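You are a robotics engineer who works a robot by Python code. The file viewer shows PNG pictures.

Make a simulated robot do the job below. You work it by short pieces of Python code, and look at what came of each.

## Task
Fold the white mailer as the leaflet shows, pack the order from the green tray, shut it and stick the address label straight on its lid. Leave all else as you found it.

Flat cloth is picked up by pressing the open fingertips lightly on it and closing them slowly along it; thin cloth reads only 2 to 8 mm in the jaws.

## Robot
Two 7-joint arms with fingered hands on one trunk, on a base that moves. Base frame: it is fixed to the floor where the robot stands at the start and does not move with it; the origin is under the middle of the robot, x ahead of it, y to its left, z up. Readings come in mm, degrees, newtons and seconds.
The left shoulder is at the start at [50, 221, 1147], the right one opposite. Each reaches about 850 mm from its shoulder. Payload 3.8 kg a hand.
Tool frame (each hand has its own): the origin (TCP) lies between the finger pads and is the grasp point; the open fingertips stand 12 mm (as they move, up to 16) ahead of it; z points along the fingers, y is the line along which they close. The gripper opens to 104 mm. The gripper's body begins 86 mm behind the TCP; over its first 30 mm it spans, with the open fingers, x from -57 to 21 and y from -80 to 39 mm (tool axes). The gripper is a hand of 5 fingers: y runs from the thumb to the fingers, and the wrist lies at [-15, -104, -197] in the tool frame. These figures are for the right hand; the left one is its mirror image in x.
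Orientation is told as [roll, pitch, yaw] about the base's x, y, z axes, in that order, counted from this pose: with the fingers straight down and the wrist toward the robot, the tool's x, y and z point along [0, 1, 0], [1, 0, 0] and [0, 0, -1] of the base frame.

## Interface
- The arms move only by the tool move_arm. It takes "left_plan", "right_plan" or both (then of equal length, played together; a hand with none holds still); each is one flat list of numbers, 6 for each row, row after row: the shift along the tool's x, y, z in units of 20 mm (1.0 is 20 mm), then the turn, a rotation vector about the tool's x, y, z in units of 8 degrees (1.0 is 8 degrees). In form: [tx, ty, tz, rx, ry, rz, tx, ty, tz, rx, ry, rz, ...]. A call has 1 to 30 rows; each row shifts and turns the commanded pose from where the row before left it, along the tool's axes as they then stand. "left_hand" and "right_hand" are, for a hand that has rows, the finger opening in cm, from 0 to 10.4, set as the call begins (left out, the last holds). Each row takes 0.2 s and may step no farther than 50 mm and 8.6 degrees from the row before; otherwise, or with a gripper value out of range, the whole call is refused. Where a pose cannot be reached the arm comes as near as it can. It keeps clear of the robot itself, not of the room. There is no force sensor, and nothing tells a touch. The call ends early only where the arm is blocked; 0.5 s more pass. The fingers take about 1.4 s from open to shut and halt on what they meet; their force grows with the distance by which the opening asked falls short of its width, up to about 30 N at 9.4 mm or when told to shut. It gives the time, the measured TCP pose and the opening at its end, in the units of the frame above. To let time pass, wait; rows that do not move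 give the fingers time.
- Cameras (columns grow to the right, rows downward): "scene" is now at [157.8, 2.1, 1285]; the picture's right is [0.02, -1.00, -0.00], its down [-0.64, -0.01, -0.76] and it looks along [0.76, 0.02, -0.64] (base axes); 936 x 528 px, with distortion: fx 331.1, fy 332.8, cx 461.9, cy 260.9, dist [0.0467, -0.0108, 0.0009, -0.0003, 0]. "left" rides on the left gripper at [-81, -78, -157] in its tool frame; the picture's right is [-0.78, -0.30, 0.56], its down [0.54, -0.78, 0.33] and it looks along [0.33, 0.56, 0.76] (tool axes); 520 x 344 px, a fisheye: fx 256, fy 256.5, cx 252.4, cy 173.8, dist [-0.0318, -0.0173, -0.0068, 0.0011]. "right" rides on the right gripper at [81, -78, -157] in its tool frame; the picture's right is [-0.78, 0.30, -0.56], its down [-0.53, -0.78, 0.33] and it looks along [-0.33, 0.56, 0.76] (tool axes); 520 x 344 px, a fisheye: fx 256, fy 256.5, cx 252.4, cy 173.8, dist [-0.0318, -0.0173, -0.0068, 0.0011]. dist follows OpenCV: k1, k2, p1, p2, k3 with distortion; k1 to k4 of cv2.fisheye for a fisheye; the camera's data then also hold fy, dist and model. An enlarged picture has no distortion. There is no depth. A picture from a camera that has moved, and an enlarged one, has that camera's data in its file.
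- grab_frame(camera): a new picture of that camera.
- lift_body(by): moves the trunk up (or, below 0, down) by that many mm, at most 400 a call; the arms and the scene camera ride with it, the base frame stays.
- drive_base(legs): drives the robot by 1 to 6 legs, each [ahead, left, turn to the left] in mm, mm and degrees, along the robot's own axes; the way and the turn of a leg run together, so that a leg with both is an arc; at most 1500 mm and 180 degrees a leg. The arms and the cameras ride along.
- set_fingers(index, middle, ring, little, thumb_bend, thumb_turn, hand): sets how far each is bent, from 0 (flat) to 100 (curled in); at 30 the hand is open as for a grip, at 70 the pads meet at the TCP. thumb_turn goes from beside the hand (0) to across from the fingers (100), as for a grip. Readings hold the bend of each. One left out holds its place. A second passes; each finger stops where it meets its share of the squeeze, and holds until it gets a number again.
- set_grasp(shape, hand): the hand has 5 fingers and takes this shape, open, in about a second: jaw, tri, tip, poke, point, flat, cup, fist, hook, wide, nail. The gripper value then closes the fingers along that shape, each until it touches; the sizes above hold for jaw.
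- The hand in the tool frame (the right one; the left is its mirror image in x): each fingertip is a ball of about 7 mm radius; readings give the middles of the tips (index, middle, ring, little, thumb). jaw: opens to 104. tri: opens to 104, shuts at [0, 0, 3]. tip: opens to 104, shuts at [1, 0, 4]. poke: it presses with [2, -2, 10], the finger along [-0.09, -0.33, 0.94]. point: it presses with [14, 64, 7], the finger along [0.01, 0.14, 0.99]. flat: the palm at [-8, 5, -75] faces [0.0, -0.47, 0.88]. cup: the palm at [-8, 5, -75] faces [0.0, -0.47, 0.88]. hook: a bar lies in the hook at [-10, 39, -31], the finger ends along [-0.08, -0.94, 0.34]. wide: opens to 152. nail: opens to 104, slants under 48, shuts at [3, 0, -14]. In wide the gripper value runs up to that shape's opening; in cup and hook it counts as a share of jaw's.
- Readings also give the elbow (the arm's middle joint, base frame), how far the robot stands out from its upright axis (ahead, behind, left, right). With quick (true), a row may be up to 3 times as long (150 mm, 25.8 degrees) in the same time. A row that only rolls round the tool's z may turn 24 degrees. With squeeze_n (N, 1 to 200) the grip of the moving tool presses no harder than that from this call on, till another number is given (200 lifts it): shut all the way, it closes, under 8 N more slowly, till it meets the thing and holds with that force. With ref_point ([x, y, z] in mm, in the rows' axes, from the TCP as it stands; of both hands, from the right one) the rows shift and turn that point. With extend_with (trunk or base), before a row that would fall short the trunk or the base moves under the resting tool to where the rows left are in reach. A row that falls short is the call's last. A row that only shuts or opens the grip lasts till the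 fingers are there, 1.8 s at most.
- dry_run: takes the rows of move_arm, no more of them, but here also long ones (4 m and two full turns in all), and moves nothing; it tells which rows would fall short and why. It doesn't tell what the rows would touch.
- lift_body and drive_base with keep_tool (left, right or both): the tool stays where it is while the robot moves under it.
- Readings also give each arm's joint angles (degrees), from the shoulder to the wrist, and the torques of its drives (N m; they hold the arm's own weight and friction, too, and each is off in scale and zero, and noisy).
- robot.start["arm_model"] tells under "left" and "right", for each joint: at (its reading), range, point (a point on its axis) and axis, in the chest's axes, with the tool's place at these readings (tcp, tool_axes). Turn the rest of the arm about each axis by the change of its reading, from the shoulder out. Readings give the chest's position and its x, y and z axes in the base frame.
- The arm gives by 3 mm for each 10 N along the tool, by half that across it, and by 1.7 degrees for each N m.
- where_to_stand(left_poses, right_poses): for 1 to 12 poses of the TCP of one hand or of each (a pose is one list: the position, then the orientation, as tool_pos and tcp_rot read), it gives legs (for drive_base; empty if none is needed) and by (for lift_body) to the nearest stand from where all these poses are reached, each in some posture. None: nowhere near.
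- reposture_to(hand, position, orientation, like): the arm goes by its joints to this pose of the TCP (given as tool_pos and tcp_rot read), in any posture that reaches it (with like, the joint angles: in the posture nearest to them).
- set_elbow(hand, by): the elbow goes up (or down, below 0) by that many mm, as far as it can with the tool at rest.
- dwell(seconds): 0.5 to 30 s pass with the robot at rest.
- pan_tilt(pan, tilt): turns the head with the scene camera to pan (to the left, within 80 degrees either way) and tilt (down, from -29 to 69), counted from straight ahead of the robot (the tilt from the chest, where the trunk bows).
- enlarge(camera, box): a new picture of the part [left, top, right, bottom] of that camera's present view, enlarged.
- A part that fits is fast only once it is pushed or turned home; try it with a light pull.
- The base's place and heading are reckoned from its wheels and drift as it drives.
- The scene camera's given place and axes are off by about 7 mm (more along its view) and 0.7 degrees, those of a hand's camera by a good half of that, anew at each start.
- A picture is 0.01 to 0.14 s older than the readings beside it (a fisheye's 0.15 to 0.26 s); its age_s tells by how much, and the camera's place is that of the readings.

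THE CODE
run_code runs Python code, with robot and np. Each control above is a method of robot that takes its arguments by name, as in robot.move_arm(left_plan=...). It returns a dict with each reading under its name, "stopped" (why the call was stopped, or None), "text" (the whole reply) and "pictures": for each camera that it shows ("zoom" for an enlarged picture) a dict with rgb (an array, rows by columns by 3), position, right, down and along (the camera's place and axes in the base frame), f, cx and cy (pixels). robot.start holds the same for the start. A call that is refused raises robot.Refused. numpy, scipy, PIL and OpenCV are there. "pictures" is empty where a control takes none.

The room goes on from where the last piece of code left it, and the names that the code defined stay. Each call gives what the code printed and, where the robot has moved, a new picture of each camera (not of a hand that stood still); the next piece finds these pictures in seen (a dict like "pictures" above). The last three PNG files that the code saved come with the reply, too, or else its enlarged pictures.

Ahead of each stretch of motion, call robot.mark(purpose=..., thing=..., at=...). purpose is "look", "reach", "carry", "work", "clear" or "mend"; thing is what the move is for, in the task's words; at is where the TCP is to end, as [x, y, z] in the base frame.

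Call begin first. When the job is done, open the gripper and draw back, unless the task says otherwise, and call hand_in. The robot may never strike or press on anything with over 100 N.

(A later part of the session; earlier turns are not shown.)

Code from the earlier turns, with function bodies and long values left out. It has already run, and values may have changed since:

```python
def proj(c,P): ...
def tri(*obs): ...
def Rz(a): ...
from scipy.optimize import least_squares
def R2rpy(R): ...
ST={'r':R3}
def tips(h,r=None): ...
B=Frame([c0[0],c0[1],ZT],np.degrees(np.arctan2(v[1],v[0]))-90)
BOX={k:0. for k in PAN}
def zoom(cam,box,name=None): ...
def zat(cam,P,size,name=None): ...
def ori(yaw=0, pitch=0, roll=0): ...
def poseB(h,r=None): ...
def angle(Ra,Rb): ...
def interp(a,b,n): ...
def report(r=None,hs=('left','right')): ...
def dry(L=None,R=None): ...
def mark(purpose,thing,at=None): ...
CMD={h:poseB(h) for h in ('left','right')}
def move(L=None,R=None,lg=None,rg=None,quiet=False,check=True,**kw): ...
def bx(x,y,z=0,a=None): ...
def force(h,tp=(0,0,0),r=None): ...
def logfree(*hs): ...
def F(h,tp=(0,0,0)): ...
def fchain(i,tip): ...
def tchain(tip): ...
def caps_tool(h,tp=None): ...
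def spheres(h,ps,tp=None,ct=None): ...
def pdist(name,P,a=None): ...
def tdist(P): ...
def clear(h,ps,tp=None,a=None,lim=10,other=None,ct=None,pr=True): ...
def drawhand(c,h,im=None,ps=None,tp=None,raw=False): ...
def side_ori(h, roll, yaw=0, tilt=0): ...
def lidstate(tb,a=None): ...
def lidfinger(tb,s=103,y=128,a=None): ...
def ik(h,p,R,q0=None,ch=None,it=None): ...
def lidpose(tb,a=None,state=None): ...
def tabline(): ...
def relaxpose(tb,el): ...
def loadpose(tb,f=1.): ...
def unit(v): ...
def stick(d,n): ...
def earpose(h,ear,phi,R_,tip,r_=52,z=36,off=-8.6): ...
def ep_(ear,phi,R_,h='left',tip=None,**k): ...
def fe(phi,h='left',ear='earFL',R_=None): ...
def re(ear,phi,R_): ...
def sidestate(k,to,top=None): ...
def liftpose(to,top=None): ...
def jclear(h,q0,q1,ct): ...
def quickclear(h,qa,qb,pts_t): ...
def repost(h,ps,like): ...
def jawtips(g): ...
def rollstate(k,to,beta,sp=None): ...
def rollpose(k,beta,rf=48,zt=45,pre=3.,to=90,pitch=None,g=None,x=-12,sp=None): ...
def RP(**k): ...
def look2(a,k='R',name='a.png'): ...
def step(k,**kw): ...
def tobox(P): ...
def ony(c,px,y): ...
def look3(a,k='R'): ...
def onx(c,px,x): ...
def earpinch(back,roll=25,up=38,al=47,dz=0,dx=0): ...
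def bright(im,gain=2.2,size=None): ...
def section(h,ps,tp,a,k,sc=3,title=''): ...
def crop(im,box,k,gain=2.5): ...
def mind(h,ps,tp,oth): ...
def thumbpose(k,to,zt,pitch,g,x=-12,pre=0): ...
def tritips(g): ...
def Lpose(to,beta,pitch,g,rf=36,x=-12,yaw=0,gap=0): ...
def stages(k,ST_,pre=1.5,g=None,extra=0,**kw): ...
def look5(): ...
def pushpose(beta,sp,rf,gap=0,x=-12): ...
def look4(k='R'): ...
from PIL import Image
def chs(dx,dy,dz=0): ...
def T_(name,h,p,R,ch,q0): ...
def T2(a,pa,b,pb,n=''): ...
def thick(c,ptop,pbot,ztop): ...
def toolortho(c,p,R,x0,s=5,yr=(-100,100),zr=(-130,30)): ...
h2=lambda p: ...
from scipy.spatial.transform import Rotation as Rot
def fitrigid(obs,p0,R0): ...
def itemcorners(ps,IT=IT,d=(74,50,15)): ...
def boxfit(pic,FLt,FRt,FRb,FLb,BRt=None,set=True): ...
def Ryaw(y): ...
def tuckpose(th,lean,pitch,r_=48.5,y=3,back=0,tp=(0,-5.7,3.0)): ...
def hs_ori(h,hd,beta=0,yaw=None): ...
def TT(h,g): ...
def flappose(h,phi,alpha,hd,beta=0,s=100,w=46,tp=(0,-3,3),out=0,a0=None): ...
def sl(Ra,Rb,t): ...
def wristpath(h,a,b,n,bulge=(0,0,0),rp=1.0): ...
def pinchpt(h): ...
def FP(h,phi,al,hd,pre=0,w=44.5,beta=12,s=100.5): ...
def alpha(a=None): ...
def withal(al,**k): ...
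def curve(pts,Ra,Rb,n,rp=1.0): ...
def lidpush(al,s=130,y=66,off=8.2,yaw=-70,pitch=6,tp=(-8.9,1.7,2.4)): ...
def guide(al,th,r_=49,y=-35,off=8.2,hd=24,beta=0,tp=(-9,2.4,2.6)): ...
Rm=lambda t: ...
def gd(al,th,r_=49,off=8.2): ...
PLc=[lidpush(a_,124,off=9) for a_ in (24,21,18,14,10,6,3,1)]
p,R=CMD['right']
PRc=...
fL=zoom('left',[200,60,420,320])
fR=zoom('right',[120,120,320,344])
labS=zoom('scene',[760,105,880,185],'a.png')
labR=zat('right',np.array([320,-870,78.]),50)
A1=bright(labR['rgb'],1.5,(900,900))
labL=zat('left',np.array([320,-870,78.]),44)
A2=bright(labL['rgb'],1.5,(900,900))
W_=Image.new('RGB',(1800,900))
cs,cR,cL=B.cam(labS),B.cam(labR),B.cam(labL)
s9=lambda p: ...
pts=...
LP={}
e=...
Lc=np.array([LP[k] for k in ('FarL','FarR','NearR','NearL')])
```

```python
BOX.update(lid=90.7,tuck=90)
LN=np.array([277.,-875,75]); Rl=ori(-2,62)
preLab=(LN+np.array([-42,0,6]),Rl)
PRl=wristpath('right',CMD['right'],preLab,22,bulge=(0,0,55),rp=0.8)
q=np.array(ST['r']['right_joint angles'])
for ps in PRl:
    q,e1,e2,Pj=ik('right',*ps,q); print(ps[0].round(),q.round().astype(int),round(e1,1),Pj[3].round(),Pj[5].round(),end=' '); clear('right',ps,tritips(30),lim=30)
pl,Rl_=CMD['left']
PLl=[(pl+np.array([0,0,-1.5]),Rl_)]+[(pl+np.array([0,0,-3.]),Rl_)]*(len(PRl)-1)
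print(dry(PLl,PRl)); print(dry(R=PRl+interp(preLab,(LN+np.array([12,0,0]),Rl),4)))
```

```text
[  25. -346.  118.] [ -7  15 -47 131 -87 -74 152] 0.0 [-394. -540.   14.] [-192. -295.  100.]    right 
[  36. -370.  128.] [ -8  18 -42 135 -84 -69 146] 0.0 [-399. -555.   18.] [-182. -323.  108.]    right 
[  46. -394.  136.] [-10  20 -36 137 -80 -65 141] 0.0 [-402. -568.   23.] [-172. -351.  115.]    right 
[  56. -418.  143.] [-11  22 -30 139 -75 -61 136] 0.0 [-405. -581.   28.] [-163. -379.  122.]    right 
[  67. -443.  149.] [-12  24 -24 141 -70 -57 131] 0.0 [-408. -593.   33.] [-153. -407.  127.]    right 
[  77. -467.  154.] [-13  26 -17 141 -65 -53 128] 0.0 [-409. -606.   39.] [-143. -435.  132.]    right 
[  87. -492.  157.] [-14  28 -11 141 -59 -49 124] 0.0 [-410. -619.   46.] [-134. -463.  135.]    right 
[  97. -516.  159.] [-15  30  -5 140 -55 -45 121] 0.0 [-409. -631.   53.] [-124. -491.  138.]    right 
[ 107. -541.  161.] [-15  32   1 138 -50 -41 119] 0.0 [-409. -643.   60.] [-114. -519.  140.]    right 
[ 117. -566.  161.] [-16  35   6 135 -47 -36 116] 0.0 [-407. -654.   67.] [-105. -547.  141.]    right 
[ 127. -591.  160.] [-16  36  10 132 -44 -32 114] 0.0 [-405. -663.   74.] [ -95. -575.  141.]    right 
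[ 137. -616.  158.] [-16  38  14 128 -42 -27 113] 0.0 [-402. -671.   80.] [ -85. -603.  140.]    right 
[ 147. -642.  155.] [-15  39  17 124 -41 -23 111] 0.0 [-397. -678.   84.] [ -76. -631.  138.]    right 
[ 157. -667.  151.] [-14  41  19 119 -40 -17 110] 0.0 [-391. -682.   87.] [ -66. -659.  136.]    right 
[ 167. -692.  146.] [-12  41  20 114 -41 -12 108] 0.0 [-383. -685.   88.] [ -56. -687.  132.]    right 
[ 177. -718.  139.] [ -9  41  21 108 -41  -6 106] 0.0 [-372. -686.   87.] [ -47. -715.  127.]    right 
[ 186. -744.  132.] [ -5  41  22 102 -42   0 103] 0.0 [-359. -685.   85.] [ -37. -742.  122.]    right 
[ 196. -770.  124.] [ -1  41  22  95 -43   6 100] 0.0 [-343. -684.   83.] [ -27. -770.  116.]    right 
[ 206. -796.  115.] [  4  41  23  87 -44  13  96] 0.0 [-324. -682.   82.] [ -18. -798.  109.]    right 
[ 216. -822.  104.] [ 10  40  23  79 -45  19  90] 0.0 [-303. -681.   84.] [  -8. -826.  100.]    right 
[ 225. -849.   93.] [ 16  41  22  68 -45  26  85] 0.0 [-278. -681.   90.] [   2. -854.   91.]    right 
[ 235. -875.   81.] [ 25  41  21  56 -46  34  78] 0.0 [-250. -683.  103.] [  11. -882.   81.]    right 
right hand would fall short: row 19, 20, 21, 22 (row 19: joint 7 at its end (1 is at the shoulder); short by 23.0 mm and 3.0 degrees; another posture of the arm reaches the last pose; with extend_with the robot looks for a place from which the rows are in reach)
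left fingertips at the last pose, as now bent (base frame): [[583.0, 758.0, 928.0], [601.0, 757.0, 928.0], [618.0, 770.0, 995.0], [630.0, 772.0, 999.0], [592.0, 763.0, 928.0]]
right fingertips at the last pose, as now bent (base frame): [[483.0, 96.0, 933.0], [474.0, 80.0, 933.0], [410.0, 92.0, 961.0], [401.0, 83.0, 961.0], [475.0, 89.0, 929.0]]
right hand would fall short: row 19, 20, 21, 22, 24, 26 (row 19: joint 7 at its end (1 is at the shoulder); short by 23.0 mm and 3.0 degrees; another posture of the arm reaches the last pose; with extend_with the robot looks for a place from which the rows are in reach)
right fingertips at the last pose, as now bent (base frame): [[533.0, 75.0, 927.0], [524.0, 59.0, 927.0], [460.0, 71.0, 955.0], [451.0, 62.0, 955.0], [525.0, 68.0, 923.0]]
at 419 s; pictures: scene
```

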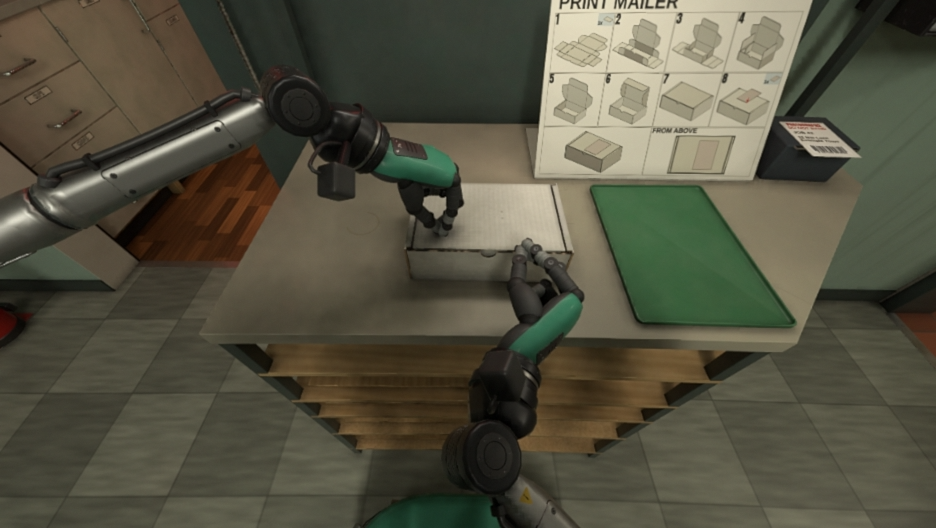

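```python
mid=(np.array([115.,-640,125]),ori(-8,36))
print(angle(CMD['right'][1],mid[1]))
PRl=wristpath('right',CMD['right'],mid,14,bulge=(10,0,22),rp=1.0)+wristpath('right',mid,preLab,7,bulge=(0,-8,6),rp=1.3)
q=np.array(ST['r']['right_joint angles'])
for ps in PRl:
    q,e1,e2,Pj=ik('right',*ps,q); print(ps[0].round(),q.round().astype(int),round(e1,1),Pj[3].round(),Pj[5].round(),end=' '); clear('right',ps,tritips(30),lim=30)
PLl=[(pl+np.array([0,0,-1.5]),Rl_)]+[(pl+np.array([0,0,-3.]),Rl_)]*(len(PRl)-1)
print(dry(R=PRl+interp(preLab,(LN+np.array([12,0,0]),Rl),4)))
```

```text
94.55511432445655
[  28. -341.  116.] [ -7  14 -47 131 -85 -73 151] 0.0 [-395. -534.   13.] [-191. -293.  106.]    right 
[  40. -359.  125.] [ -8  15 -42 135 -79 -68 141] 0.0 [-398. -542.   15.] [-180. -319.  120.]    right 
[  51. -377.  132.] [ -8  17 -37 139 -72 -65 131] 0.0 [-397. -553.   18.] [-170. -344.  134.]    right 
[  62. -397.  137.] [ -8  19 -32 141 -64 -63 122] 0.0 [-391. -568.   21.] [-160. -370.  146.]    right 
[  71. -417.  141.] [ -6  24 -27 143 -55 -63 114] 1.2 [-381. -590.   27.] [-150. -394.  156.]    right 
[  80. -437.  143.] [ -3  31 -24 143 -47 -65 111] 5.7 [-362. -625.   41.] [-138. -417.  162.]    right 
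[  87. -459.  144.] [  0  43 -22 143 -39 -67 110] 8.8 [-341. -673.   74.] [-127. -442.  169.]    right 
[  94. -482.  144.] [  3  57 -20 143 -29 -68 113] 9.8 [-324. -722.  127.] [-118. -471.  178.]    right 
[  99. -506.  143.] [  4  72 -18 143 -20 -67 118] 7.3 [-315. -759.  198.] [-112. -499.  190.]    right 
[ 104. -530.  141.] [-12  77   0 143 -14 -62 113] 1.2 [-329. -769.  228.] [-109. -525.  203.]    right 
[ 108. -556.  138.] [-23  72  15 141  -8 -55  99] 0.0 [-354. -764.  212.] [-104. -550.  210.]    right 
[ 111. -583.  134.] [-28  69  23 139  -1 -50  86] 0.0 [-369. -761.  205.] [ -97. -576.  215.]    right 
[ 113. -611.  130.] [-31  66  29 136   6 -46  73] 0.0 [-380. -758.  201.] [ -91. -601.  220.]    right 
[ 115. -640.  125.] [-32  65  34 133  13 -42  60] 0.0 [-387. -757.  199.] [ -86. -627.  223.]    right 
[ 132. -679.  115.] [-30  63  32 125  14 -34  56] 0.0 [-389. -752.  189.] [ -72. -667.  206.]    right 
[ 151. -716.  108.] [-27  63  30 116  14 -24  54] 0.0 [-384. -751.  183.] [ -58. -707.  188.]    right 
[ 169. -751.  101.] [-22  63  25 107  13 -15  53] 0.0 [-373. -750.  177.] [ -44. -744.  168.]    right 
[ 187. -785.   96.] [-14  62  19  97  12  -5  52] 0.0 [-357. -747.  169.] [ -30. -781.  148.]    right 
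[ 204. -816.   91.] [-4 61 12 86 11  5 51] 0.0 [-336. -743.  161.] [ -16. -816.  127.]    right 
[ 220. -847.   86.] [ 7 60  4 72  9 16 51] 0.0 [-308. -737.  153.] [  -2. -850.  105.]    right 
[ 235. -875.   81.] [21 57 -4 56  5 29 52] 0.0 [-271. -726.  148.] [  11. -882.   81.]    right 
right hand would fall short: row 6, 7, 8, 9 (row 6: joint 4 at its end (1 is at the shoulder); short by 17.0 mm and 5.0 degrees; another posture of the arm reaches the last pose; with extend_with the robot looks for a place from which the rows are in reach)
right fingertips at the last pose, as now bent (base frame): [[533.0, 74.0, 927.0], [524.0, 59.0, 927.0], [460.0, 71.0, 955.0], [451.0, 62.0, 955.0], [525.0, 68.0, 923.0]]
at 419 s; pictures: scene
```

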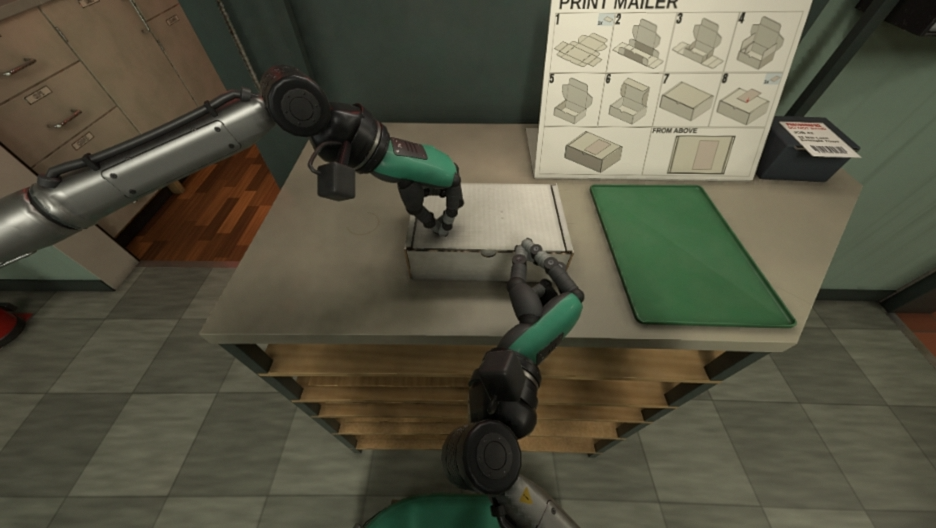

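```python
fin4=interp(preLab,(LN+np.array([12,0,0]),Rl),3)
cands={}
for name,mid,b in [('a',(np.array([165.,-600,112]),ori(0,35)),(28,0,15)),('b',(np.array([170.,-660,105]),ori(-12,35)),(35,0,15)),('c',(np.array([170.,-600,105]),ori(10,45)),(30,0,12)),('d',(np.array([180.,-680,100]),ori(-15,25)),(40,0,10))]:
    P=wristpath('right',CMD['right'],mid,14,bulge=b)+wristpath('right',mid,preLab,7,bulge=(0,-8,6),rp=1.3)
    cands[name]=P
    try: print(name,dry(R=P+fin4).split('\n')[0])
    except Exception as e: print(name,e)
    print([tuple(ps[0].round().astype(int).tolist()) for ps in P[:14:2]])
    for ps in P[:6]: clear('right',ps,tritips(30),lim=20)
```

```text
a every row is in reach
[(36, -338, 115), (75, -368, 129), (107, -401, 135), (132, -437, 137), (150, -478, 133), (161, -523, 126), (165, -573, 117)]
   right 
   right 
   right 
   right 
   right 
   right 
b every row is in reach
[(38, -342, 112), (80, -381, 121), (114, -423, 125), (140, -469, 124), (158, -518, 121), (168, -572, 115), (171, -630, 108)]
   right 
   right 
   right 
   right 
   right 
   right 
c every row is in reach
[(37, -340, 116), (76, -374, 130), (108, -408, 138), (134, -444, 140), (152, -483, 135), (164, -527, 126), (170, -574, 113)]
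   right 
   right 
   right 
   right 
   right 
   right 
d every row is in reach
[(42, -342, 110), (90, -381, 115), (128, -425, 115), (156, -473, 113), (174, -526, 108), (183, -584, 104), (183, -647, 101)]
   right 
   right outR/ring1 18, outR/ring2 19, outR/little1 19, spR/ring1 19, front/ring1 19, front/ring2 20, outR/little2 20
   right outR/little2 16, spR/little2 17, outR/little3 17, front/little2 18, spR/little3 19, front/little3 19, earFR/little2 20
   right 
   right 
   right
at 419 s; pictures: scene
```

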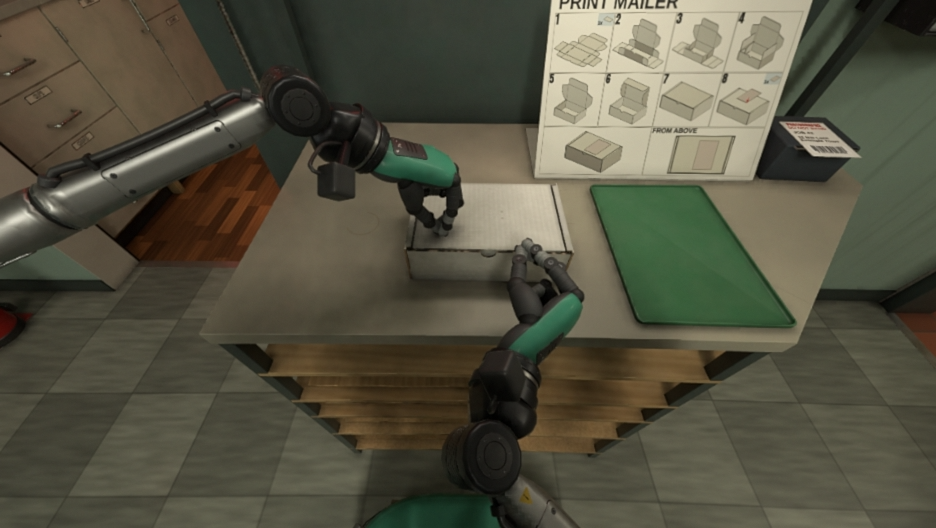

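```python
P=cands['a']
PLl=[(pl+np.array([0,0,-1.2]),Rl_)]+[(pl+np.array([0,0,-2.5]),Rl_)]*(len(P)-1)
mark('reach','address label',LN+np.array([12,0,0]))
move(PLl,P,rg=3.2)
print(force('left'),force('right'),ST['r']['right_fingertips'])
```

```text
left tcp [  80.4 -211.1   79.2] err [-0.4 -0.3  0. ] rot [-0.2 -0.1  0.1] gap 0.0 bend [71.0, 71.0, 100.0, 100.0, 72.0, 100.0]
   tips [  72.8 -216.    77. ] [  89.8 -210.5   76.9] [  99.9 -191.7  143.3] [ 110.5 -185.8  147.9] [  78.9 -208.4   77.8] 
   q [71.4, 47.3, -64.4, 109.1, 86.6, -59.1, -17.1] tau [12.7, 0.61, 8.16, 2.71, 0.17, 0.87, 0.02]
right tcp [ 236.6 -872.7   81.6] err [1.6 2.3 0.6] rot [-0.  0.  0.] gap 31.2 bend [58.0, 58.0, 95.0, 96.0, 57.0, 100.0]
   tips [ 250.4 -864.4   99.6] [ 250.6 -882.3  100.6] [ 183.9 -896.3  101.7] [ 176.3 -906.   104.2] [ 227.5 -872.4   59.2] 
   q [20.5, 54.6, 0.6, 56.9, -3.3, 28.2, 56.8] tau [9.55, 12.06, 6.95, 5.34, 0.5, 0.74, -0.13]
t 423.7 stopped None
[ 0.5 -0.7 -0.3] [-0.9 -0.3 -0. ] [[8.8, 22.2, 3.5], [-9.1, 23.5, 3.7], [-25.4, -6.6, -55.2], [-35.4, -7.8, -62.8], [0.0, -24.0, 2.5]]
at 424 s; pictures: scene, right, left
```

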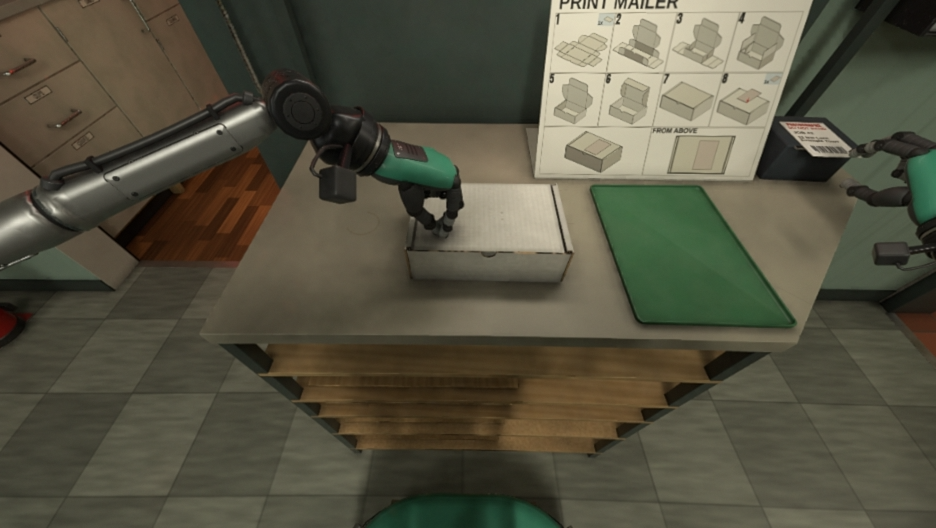

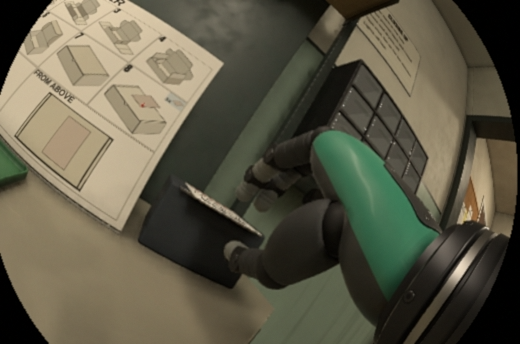

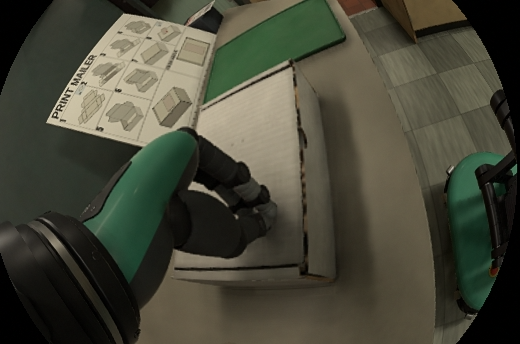

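```python
labS=zoom('scene',[770,110,900,205],'a.png')
labR=zoom('right',[165,150,285,270]); bright(labR['rgb'],1.6,(1040,1040)).save('b.png')
nt=zoom('right',[345,0,435,95]); bright(nt['rgb'],1.5,(800,800)).save('c.png')
```

```text
at 424 s; pictures: a.png, b.png, c.png
```

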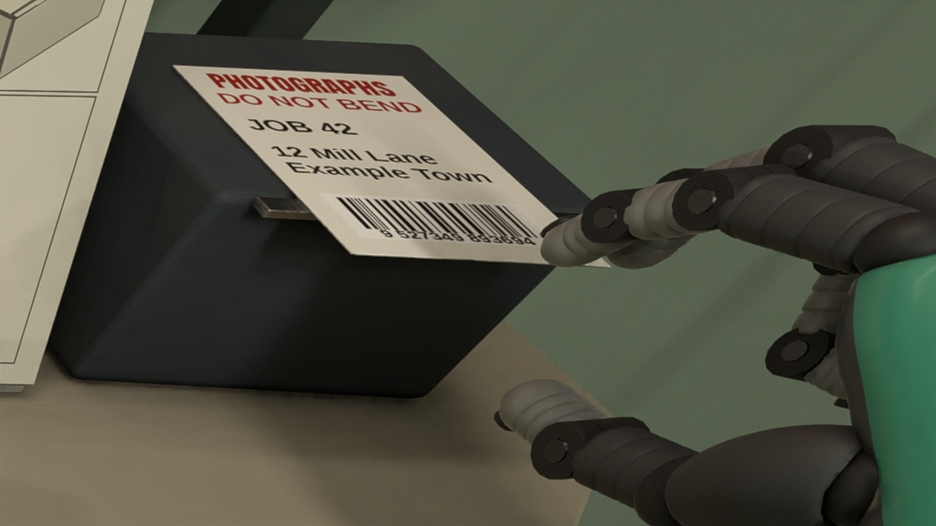

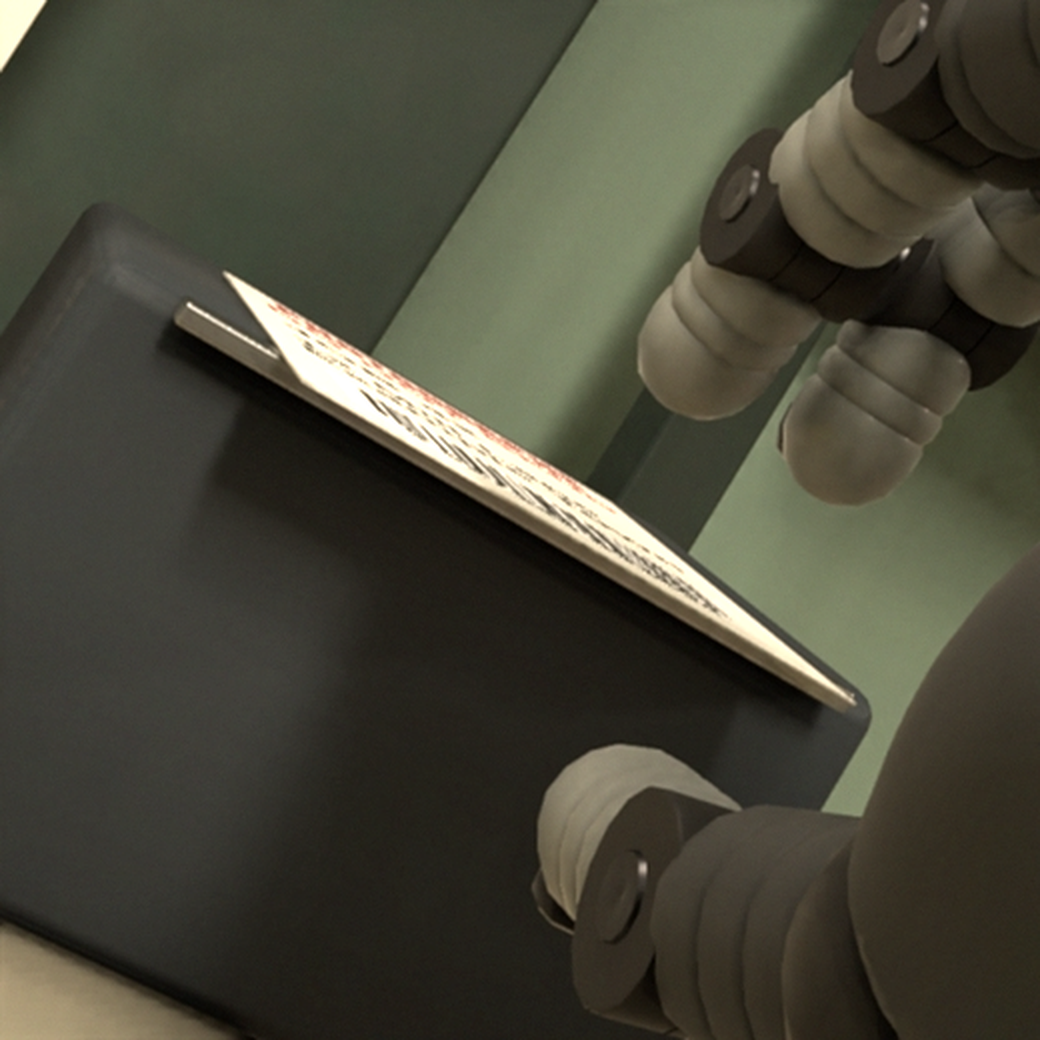

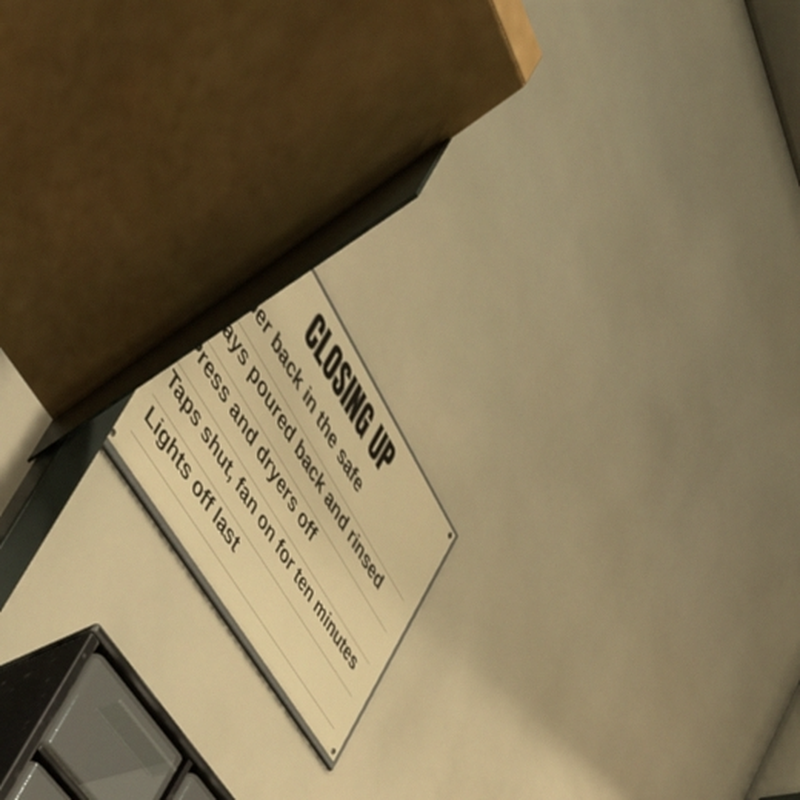

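```python
cs,cR=B.cam(labS),B.cam(labR)
t=B.frm(tips('right')); pr_=np.array(proj(cs,t[[0,4]])); print(pr_.round(),(np.array(proj(cR,t[[0,1,4]]))*2).round())
d=np.array([(562,245),(524,405)])-pr_; print(d); d=d.mean(0)
ob=[(cs,np.array(q)-d,m) for q,m in [((173,66),(56.5,38,0)),((402,76),(56.5,-38,0)),((612,267),(-56.5,-38,0)),((351,254),(-56.5,38,0))]]+[(cR,h2(q),m) for q,m in [((223,272),(56.5,38,0)),((305,383),(-56.5,38,0)),((855,704),(-56.5,-38,0)),((617,506),(56.5,-38,0))]]
pc,Rc=fitrigid(ob,np.array([333.,-876,75]),np.eye(3)); print(pc,Rot.from_matrix(Rc).as_euler('xyz',degrees=True))
LN=pc+Rc@np.array([-56.5,0,0]); print('near edge',LN)
for i in range(4): print(tri((cs,ob[i][1]),(cR,ob[[4,7,6,5][i]][1])))
print('bar',tri((cs,np.array((268,212))-d),(cR,h2((187,305)))))
```

```text
[[574. 239.]
 [535. 402.]] [[699. 336.]
 [842. 416.]
 [616. 821.]]
[[-11.6   5.6]
 [-11.    3. ]]
res [-0.9  0.3  0.1  0.4 -0.7  0.2 -0.5  0.3  1.4 -0.4  1.2 -0.5  1.4 -0.1  0.4 -0.7]
[ 335.4 -882.7   75.3] [-0.1 -0.3 -3.2]
near edge [ 279.  -879.5   75.1]
(array([ 393.5, -847.3,   75.3]), [1.0, 1.0])
(array([ 391.2, -924.7,   74.9]), [0.4, 0.4])
(array([ 276.8, -916.9,   75. ]), [0.7, 0.7])
(array([ 281.2, -841.4,   74.7]), [0.6, 0.6])
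bar (array([ 305.2, -830.5,   73.9]), [0.7, 0.7])
at 424 s; pictures: none, as the robot has not moved
```

```python
Rl=ori(-3,62); bias=np.array([1.5,2.2,0.6])
gl=(LN+Rc@np.array([13.,0,0])+np.array([0,0,3.2])-bias,Rl)
move(R=interp(CMD['right'],(gl[0]+np.array([-14,0,0]),Rl),2)+[(gl[0]+np.array([-5,0,0]),Rl),gl],quiet=True)
print(poseB('right')[0],force('right'))
move(R=[gl],rg=0,squeeze_n=9)
print(ST['r']['right_fingertips'],force('right'))
```

```text
[ 292.4 -881.    78.1] [ 1.1  0.1 -0.3]
right tcp [ 291.4 -880.8   77.8] err [0.9 1.6 0.1] rot [ 0.1 -0.3  0.2] gap 1.3 bend [70.0, 71.0, 100.0, 100.0, 68.0, 100.0]
   tips [ 297.  -871.9   79.6] [ 295.8 -890.2   80.2] [ 230.5 -902.5  102. ] [ 225.5 -913.9  104.5] [ 289.2 -880.9   68.9] 
   q [48.3, 48.0, -13.9, 29.6, -11.1, 37.2, 56.6] tau [11.82, 8.84, 3.04, 5.26, 0.23, 0.35, -0.13]
t 427.4 stopped None
[[9.2, 3.9, 3.7], [-9.1, 4.4, 3.2], [-24.6, -6.3, -64.2], [-36.2, -6.2, -69.3], [-0.2, -8.9, 2.2]] [ 1.6 -0.6 -2.8]
at 427 s; pictures: scene, right
```

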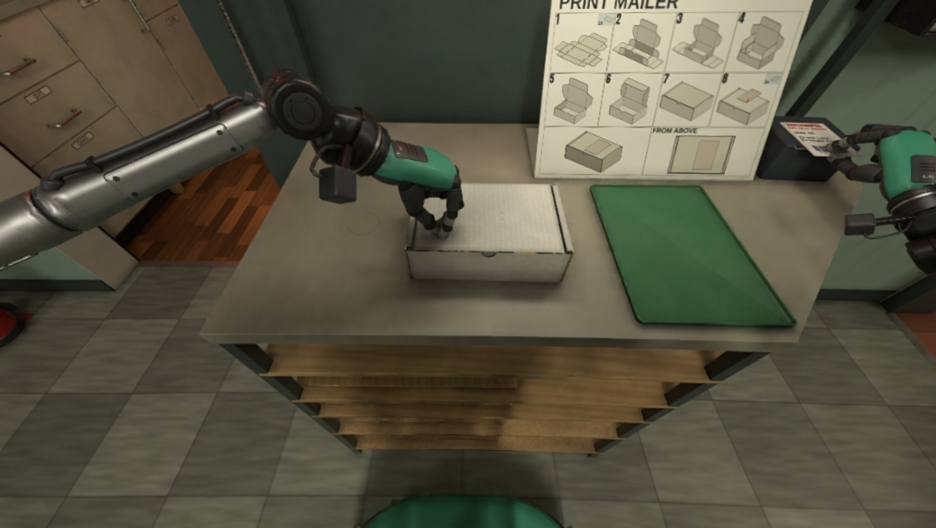

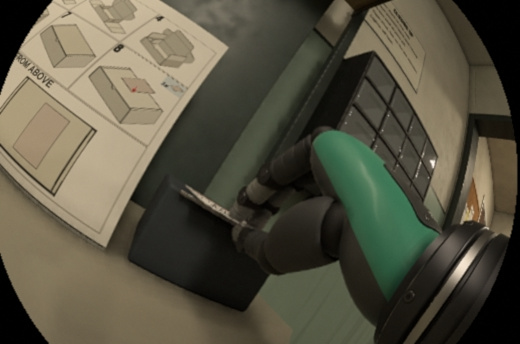

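```python
p,R=CMD['right']
mark('carry','address label',bx(-43,-20,92))
move(R=[(p+np.array(d,float),R) for d in [(-1,0,3),(-3,0,7),(-6,0,12),(-10,0.5,18),(-15,0.8,25)]])
print(ST['r']['right_fingertips'],force('right'))
labS=zoom('scene',[760,95,890,190],'a.png')
labR=zoom('right',[140,150,300,310]); bright(labR['rgb'],1.6,(1040,1040)).save('b.png')
```

```text
right tcp [ 277.3 -879.5  102.9] err [1.8 2.2 0.2] rot [ 0.1 -0.   0.3] gap 0.1 bend [71.0, 71.0, 100.0, 100.0, 68.0, 100.0]
   tips [ 282.8 -870.5  104.6] [ 280.7 -887.4  103.7] [ 216.5 -901.7  129.5] [ 210.  -913.1  131.6] [ 275.2 -878.7   95.1] 
   q [37.3, 53.5, -10.1, 45.5, -7.7, 29.3, 59.8] tau [11.86, 11.77, 5.53, 5.36, 0.48, 0.67, 0.02]
t 429.5 stopped None
[[9.2, 3.9, 3.7], [-7.8, 2.5, 3.0], [-25.1, -4.5, -65.1], [-36.8, -5.4, -71.4], [0.6, -7.9, 1.8]] [-1.3 -0.1 -0. ]
at 430 s; pictures: scene, right, a.png, b.png
```

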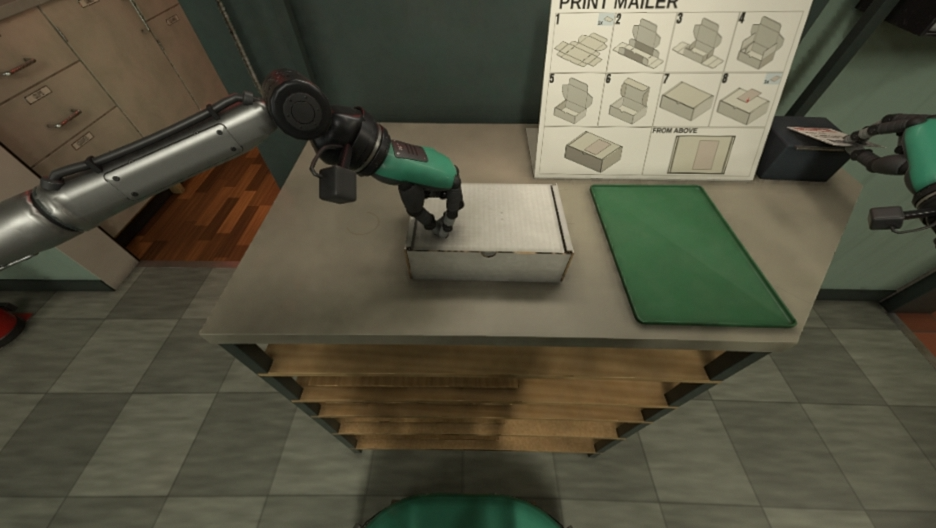

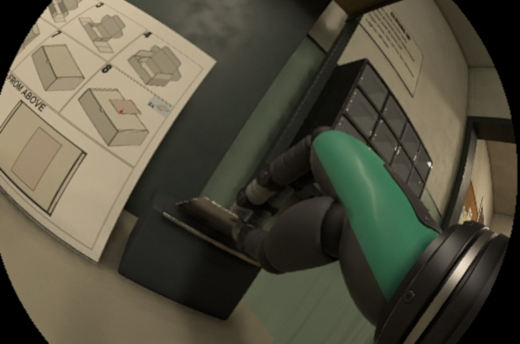

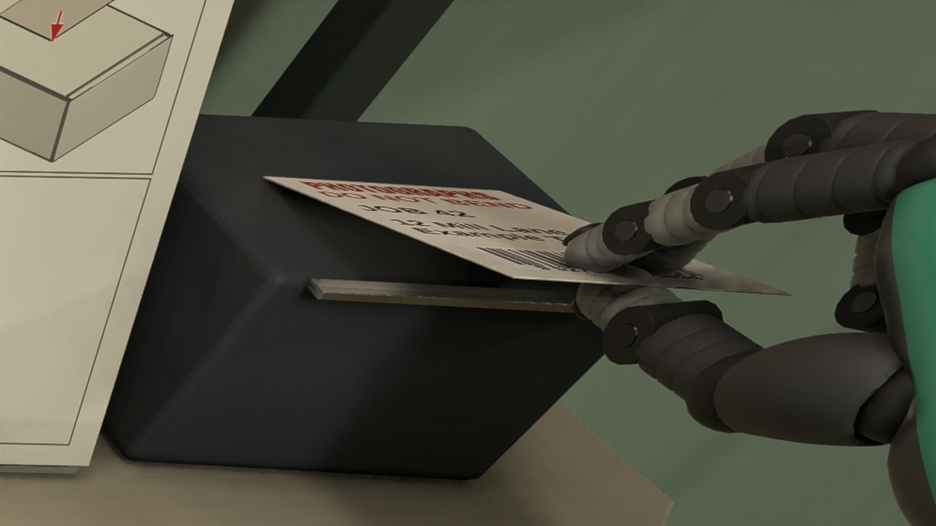

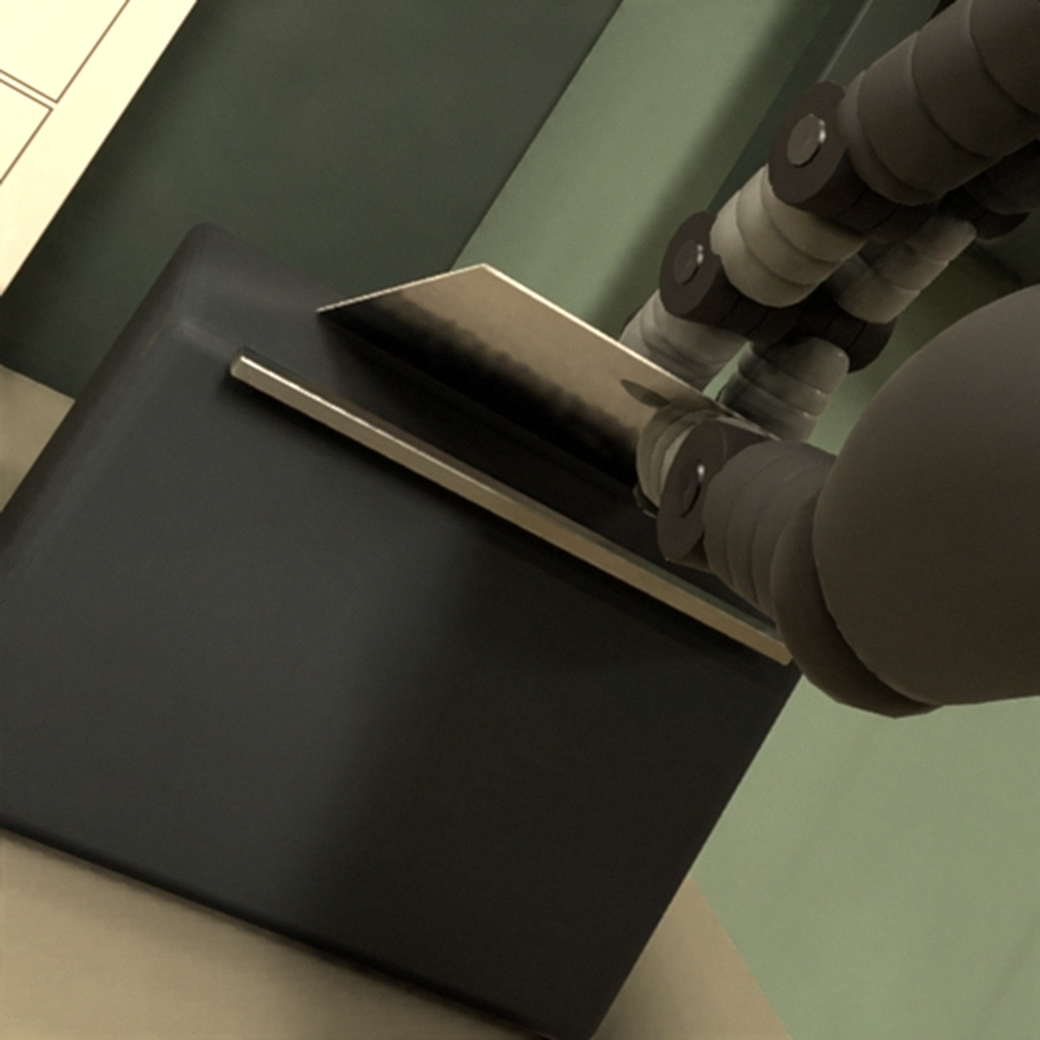

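```python
p,R=CMD['right']
move(R=[(p+np.array(d,float),R) for d in [(-4,0,10),(-10,0.5,24),(-20,1,40),(-38,3,54),(-62,8,62),(-85,16,66)]])
print(ST['r']['right_fingertips'],force('right'))
```

```text
right tcp [ 192.1 -862.7  170.5] err [1.6 3.  1.8] rot [-0. -0.  0.] gap 0.1 bend [71.0, 71.0, 100.0, 100.0, 68.0, 100.0]
   tips [ 197.3 -853.2  171.1] [ 196.5 -871.7  173. ] [ 131.3 -884.6  197.1] [ 124.7 -896.   199.3] [ 190.4 -862.2  163.2] 
   q [-6.8, 63.0, 22.9, 81.4, 1.6, 15.0, 63.0] tau [7.56, 12.92, 8.06, 3.92, 0.26, 0.76, -0.01]
t 431.2 stopped None
[[9.7, 2.7, 3.9], [-8.8, 4.5, 3.1], [-25.1, -4.5, -65.1], [-36.8, -5.4, -71.4], [0.4, -7.3, 1.9]] [-3.1  0.5 -0.2]
at 431 s; pictures: scene, right
```

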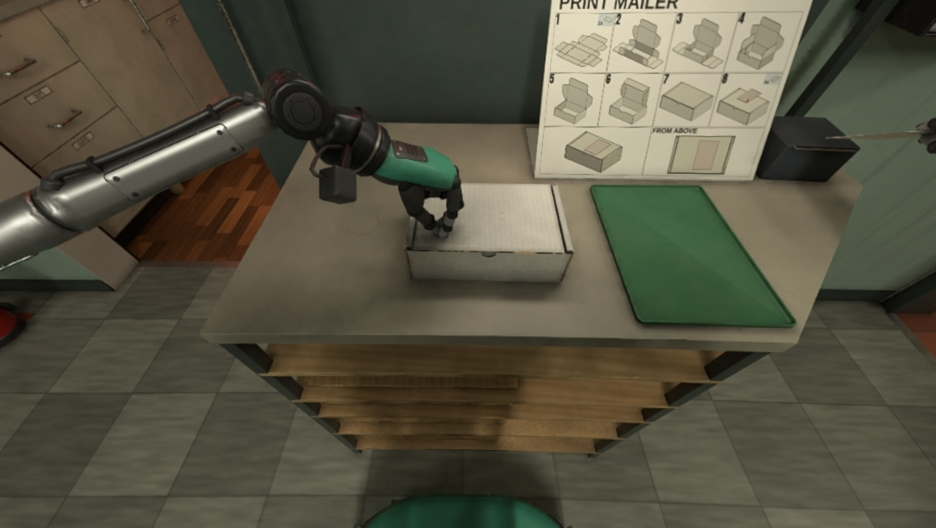

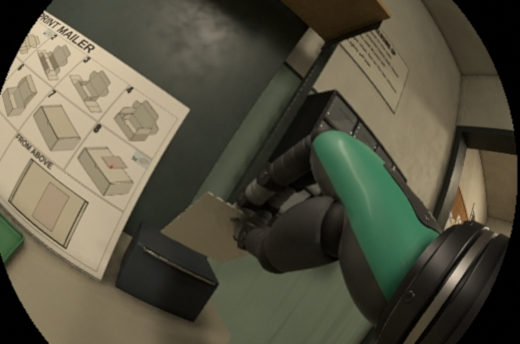

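```python
p,R=poseB('right')
labS=zat('scene',p+np.array([45,0,-25]),55,'a.png')
labR=zoom('right',[160,150,310,300]); bright(labR['rgb'],1.6,(1040,1040)).save('b.png')
```

```text
at 431 s; pictures: a.png, b.png
```

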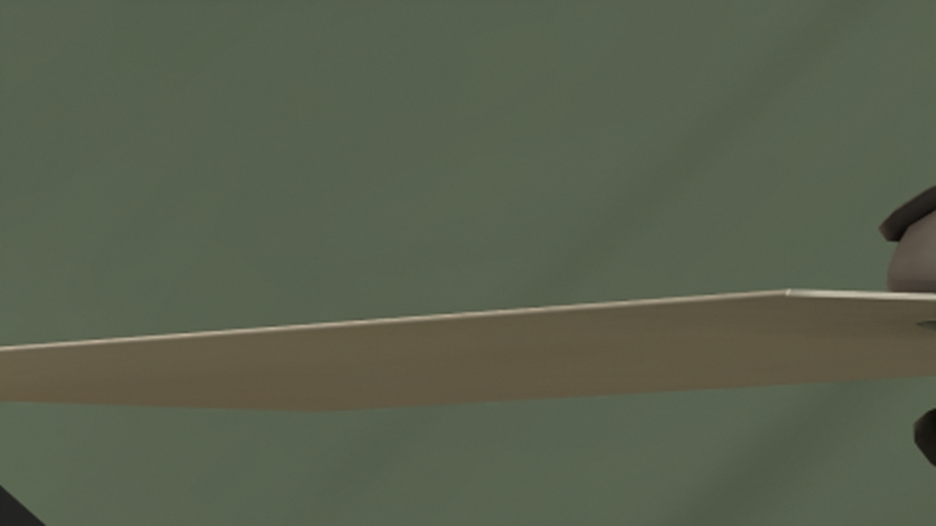

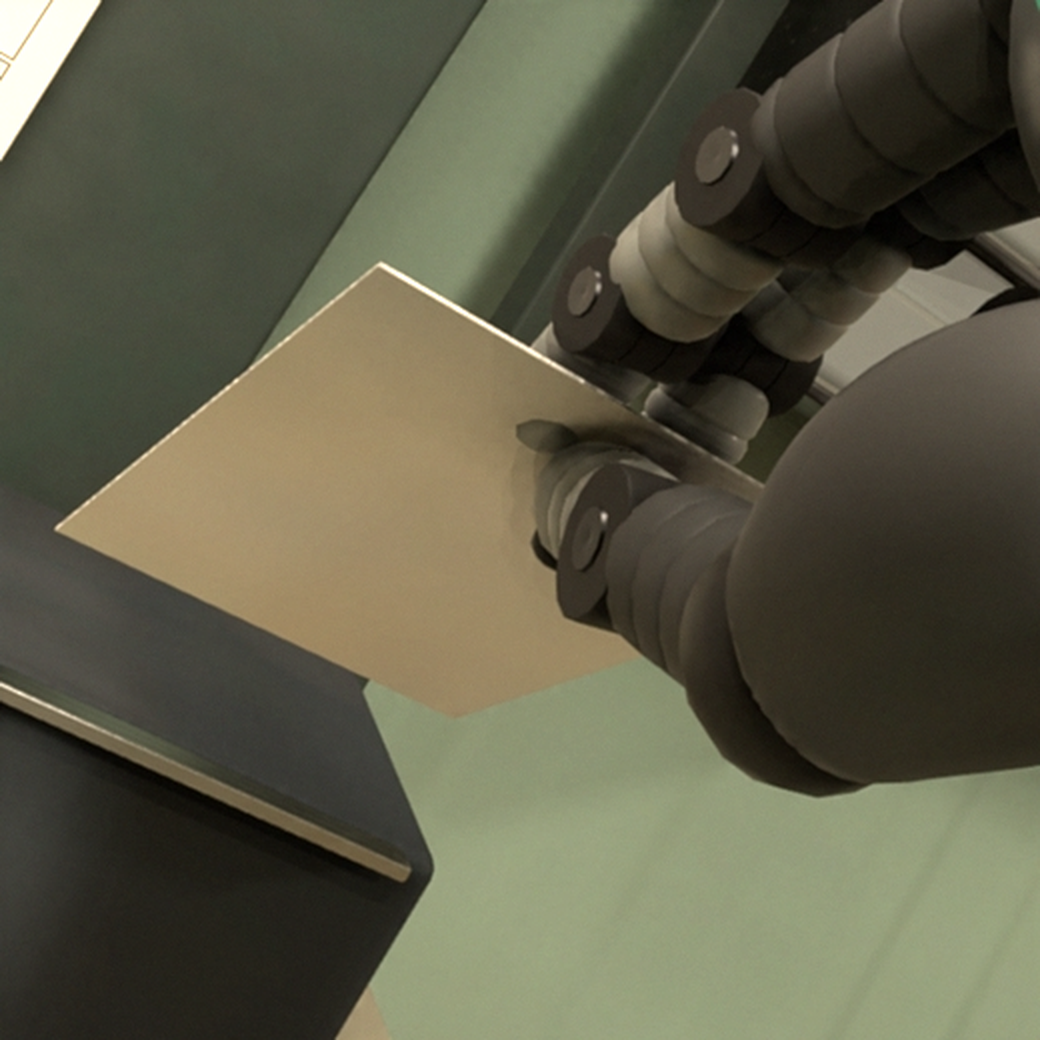

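```python
def fitlabel(pts,edges,p0,R0,pinch=None,w=0.5):
    # pts: (cam,px,(u,v)); edges: (cam,px,(u0,v0),(u1,v1))
    def res(x):
        R=Rot.from_rotvec(np.radians(x[3:])).as_matrix()@R0; p=p0+x[:3]; out=[]
        for c,px,m in pts: out+=list((np.array(proj(c,p+R@np.r_[m,0])).ravel()-np.array(px))/c['f']*np.linalg.norm(p-c['position']))
        for c,px,m0,m1 in edges:
            a,b=[np.array(proj(c,p+R@np.r_[m,0])).ravel() for m in (m0,m1)]; d=(b-a)/np.linalg.norm(b-a); e=np.array(px)-a
            out.append((d[0]*e[1]-d[1]*e[0])/c['f']*np.linalg.norm(p-c['position']))
        if pinch is not None: out.append(w*R[:,2]@(pinch-p))
        return np.array(out)
    s=least_squares(res,np.zeros(6)); print('res',s.fun.round(1))
    return p0+s.x[:3],Rot.from_rotvec(np.radians(s.x[3:])).as_matrix()@R0
FLc,FRc,NLc,NRc=(56.5,38),(56.5,-38),(-56.5,38),(-56.5,-38)
cR=B.cam(labR); p,R=poseB('right')
R0=Rz(-3)@Rot.from_euler('y',33,degrees=True).as_matrix()
pc,Rc=fitlabel([(cR,h2((381,264)),NLc),(cR,h2((55,527)),FLc),(cR,h2((456,717)),FRc)],[(cR,h2((760,485)),NLc,NRc),(cR,h2((635,660)),FRc,NRc)],p+R0@np.array([43.,0,0]),R0,pinchpt('right'))
print(pc,Rot.from_matrix(Rc).as_euler('xyz',degrees=True),'pinch in label',(Rc.T@(pinchpt('right')-pc)).round(1))
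LT=(R.T@(pc-p),R.T@Rc)
bS=zoom('scene',[390,165,590,300],'a.png')
```

```text
res [ 0.1 -0.1  0.4  0.2 -0.3  0.2 -0.1  0.5  0.6]
[ 229.7 -865.7  140.8] [-0.9 34.9 -3.4] pinch in label [-44.9   1.2   1.3]
at 431 s; pictures: a.png
```

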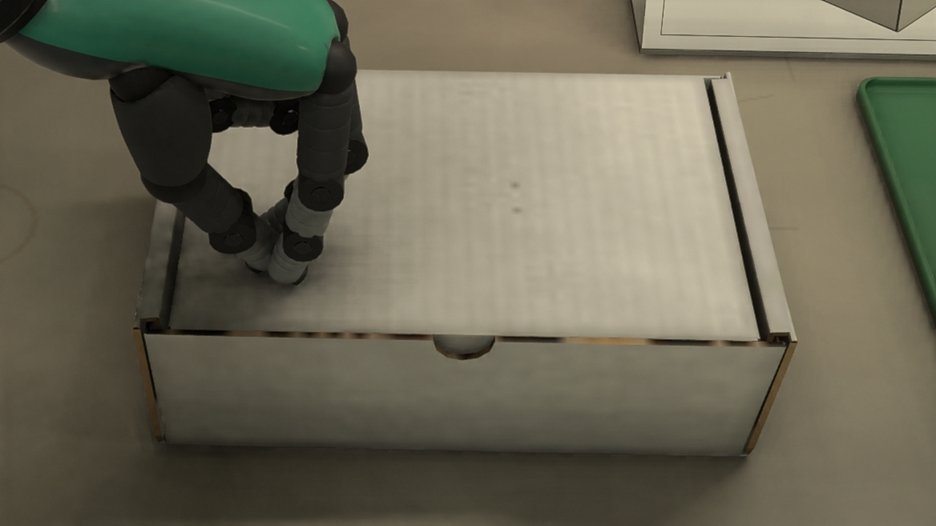

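```python
boxfit(bS,(133,328),(797,342),(747,455),(160,442),(730,73))
yb=BOX['yaw']
LID=70.3
def labpose(tilt,dz,dx=0,dy=0,dyaw=0,LT_=None,roll=0):
    LT_=LT_ or LT
    Rc=Rz(BOX['yaw']+dyaw)@Rot.from_euler('y',tilt,degrees=True).as_matrix()@Rot.from_euler('x',roll,degrees=True).as_matrix()
    pc=bx(56.5+dx,-20+dy,LID+dz)-Rc@np.array([56.5,0,0])
    R=Rc@LT_[1].T; return (pc-R@LT_[0],R)
hov=labpose(28,12); hov=(hov[0]-np.array([1.5,2.3,1.2]),hov[1]); print(hov[0],R2rpy(hov[1]) if False else '')
p,R=CMD['right']
PC=curve([p,(160,-740,172),(158,-580,165),(140,-430,158),(105,-330,150),hov[0]+np.array([0,0,6])],R,hov[1],16)+[hov]
q=np.array(ST['r']['right_joint angles'])
for ps in PC:
    q,e1,e2,Pj=ik('right',*ps,q); fe_=ps[0]+ps[1]@(LT[0]+LT[1]@np.array([56.5,0,0])); print(ps[0].round(),q.round().astype(int),round(e1,1),'far edge',fe_.round(),end=' '); clear('right',ps,tritips(0),lim=25)
pl,Rl_=CMD['left']; waitL=(bx(48,52,118),ori(-90+yb,12))
PLw=[(pl,Rl_)]*7+[(pl+np.array([0,0,6.]),Rl_),(pl+np.array([2,0,18.]),Rl_)]+interp((pl+np.array([2,0,18.]),Rl_),waitL,5); PLw+=[waitL]*(len(PC)-len(PLw))
print(dry(PLw,PC))
```

```text
box [ 123.  -281.     0.6] res [ 0.5 -0.9  0.8  0.6  0.2 -0.3  0.  -0.3 -1.5  0.8]
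[  87.8 -302.1  132.5] 
[ 180. -831.  170.] [-12  59  28  91   0  10  62] 0.0 far edge [ 264. -836.  109.]    right 
[ 170. -795.  171.] [-15  55  30  99  -1   6  60] 0.0 far edge [ 255. -800.  111.]    right 
[ 163. -760.  172.] [-16  51  30 106  -2   2  59] 0.0 far edge [ 248. -765.  112.]    right 
[ 158. -724.  172.] [-16  47  29 113  -4  -3  57] 0.0 far edge [ 244. -728.  112.]    right 
[ 157. -688.  171.] [-14  43  26 118  -7  -6  55] 0.0 far edge [ 243. -692.  112.]    right 
[ 157. -652.  169.] [-12  39  21 122 -10 -10  53] 0.0 far edge [ 244. -655.  111.]    right 
[ 158. -615.  167.] [ -9  34  17 125 -14 -13  51] 0.0 far edge [ 245. -618.  110.]    right 
[ 158. -579.  165.] [ -7  30  12 127 -18 -16  49] 0.0 far edge [ 245. -581.  108.]    right 
[ 157. -542.  163.] [ -5  25   7 129 -22 -18  46] 0.0 far edge [ 244. -545.  106.]    right 
[ 153. -506.  160.] [ -4  19   2 130 -28 -19  44] 0.0 far edge [ 242. -508.  105.]    right 
[ 148. -470.  159.] [ -4  13  -3 131 -34 -20  43] 0.0 far edge [ 237. -472.  104.]    right 
[ 141. -434.  158.] [ -4   8  -8 132 -41 -20  42] 0.0 far edge [ 230. -436.  104.]    right 
[ 132. -399.  158.] [ -5   3 -14 132 -50 -20  45] 0.0 far edge [ 222. -399.  104.]    right 
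[ 120. -364.  156.] [ -7   1 -20 132 -63 -22  52] 0.0 far edge [ 211. -364.  104.]    right 
[ 106. -331.  150.] [ -7   3 -27 130 -77 -26  63] 0.0 far edge [ 196. -332.   98.]    right 
[  88. -302.  139.] [ -6   6 -34 128 -87 -33  72] 0.0 far edge [ 179. -302.   87.]    right 
[  88. -302.  133.] [ -5   8 -35 128 -87 -35  74] 0.0 far edge [ 179. -302.   81.]    right 
every row is in reach
left fingertips at the last pose, as now bent (base frame): [[659.0, 711.0, 967.0], [676.0, 704.0, 967.0], [698.0, 716.0, 1033.0], [711.0, 714.0, 1037.0], [670.0, 712.0, 967.0]]
right fingertips at the last pose, as now bent (base frame): [[571.0, 681.0, 987.0], [564.0, 664.0, 988.0], [496.0, 674.0, 1005.0], [486.0, 666.0, 1006.0], [563.0, 675.0, 978.0]]
at 431 s; pictures: scene
```

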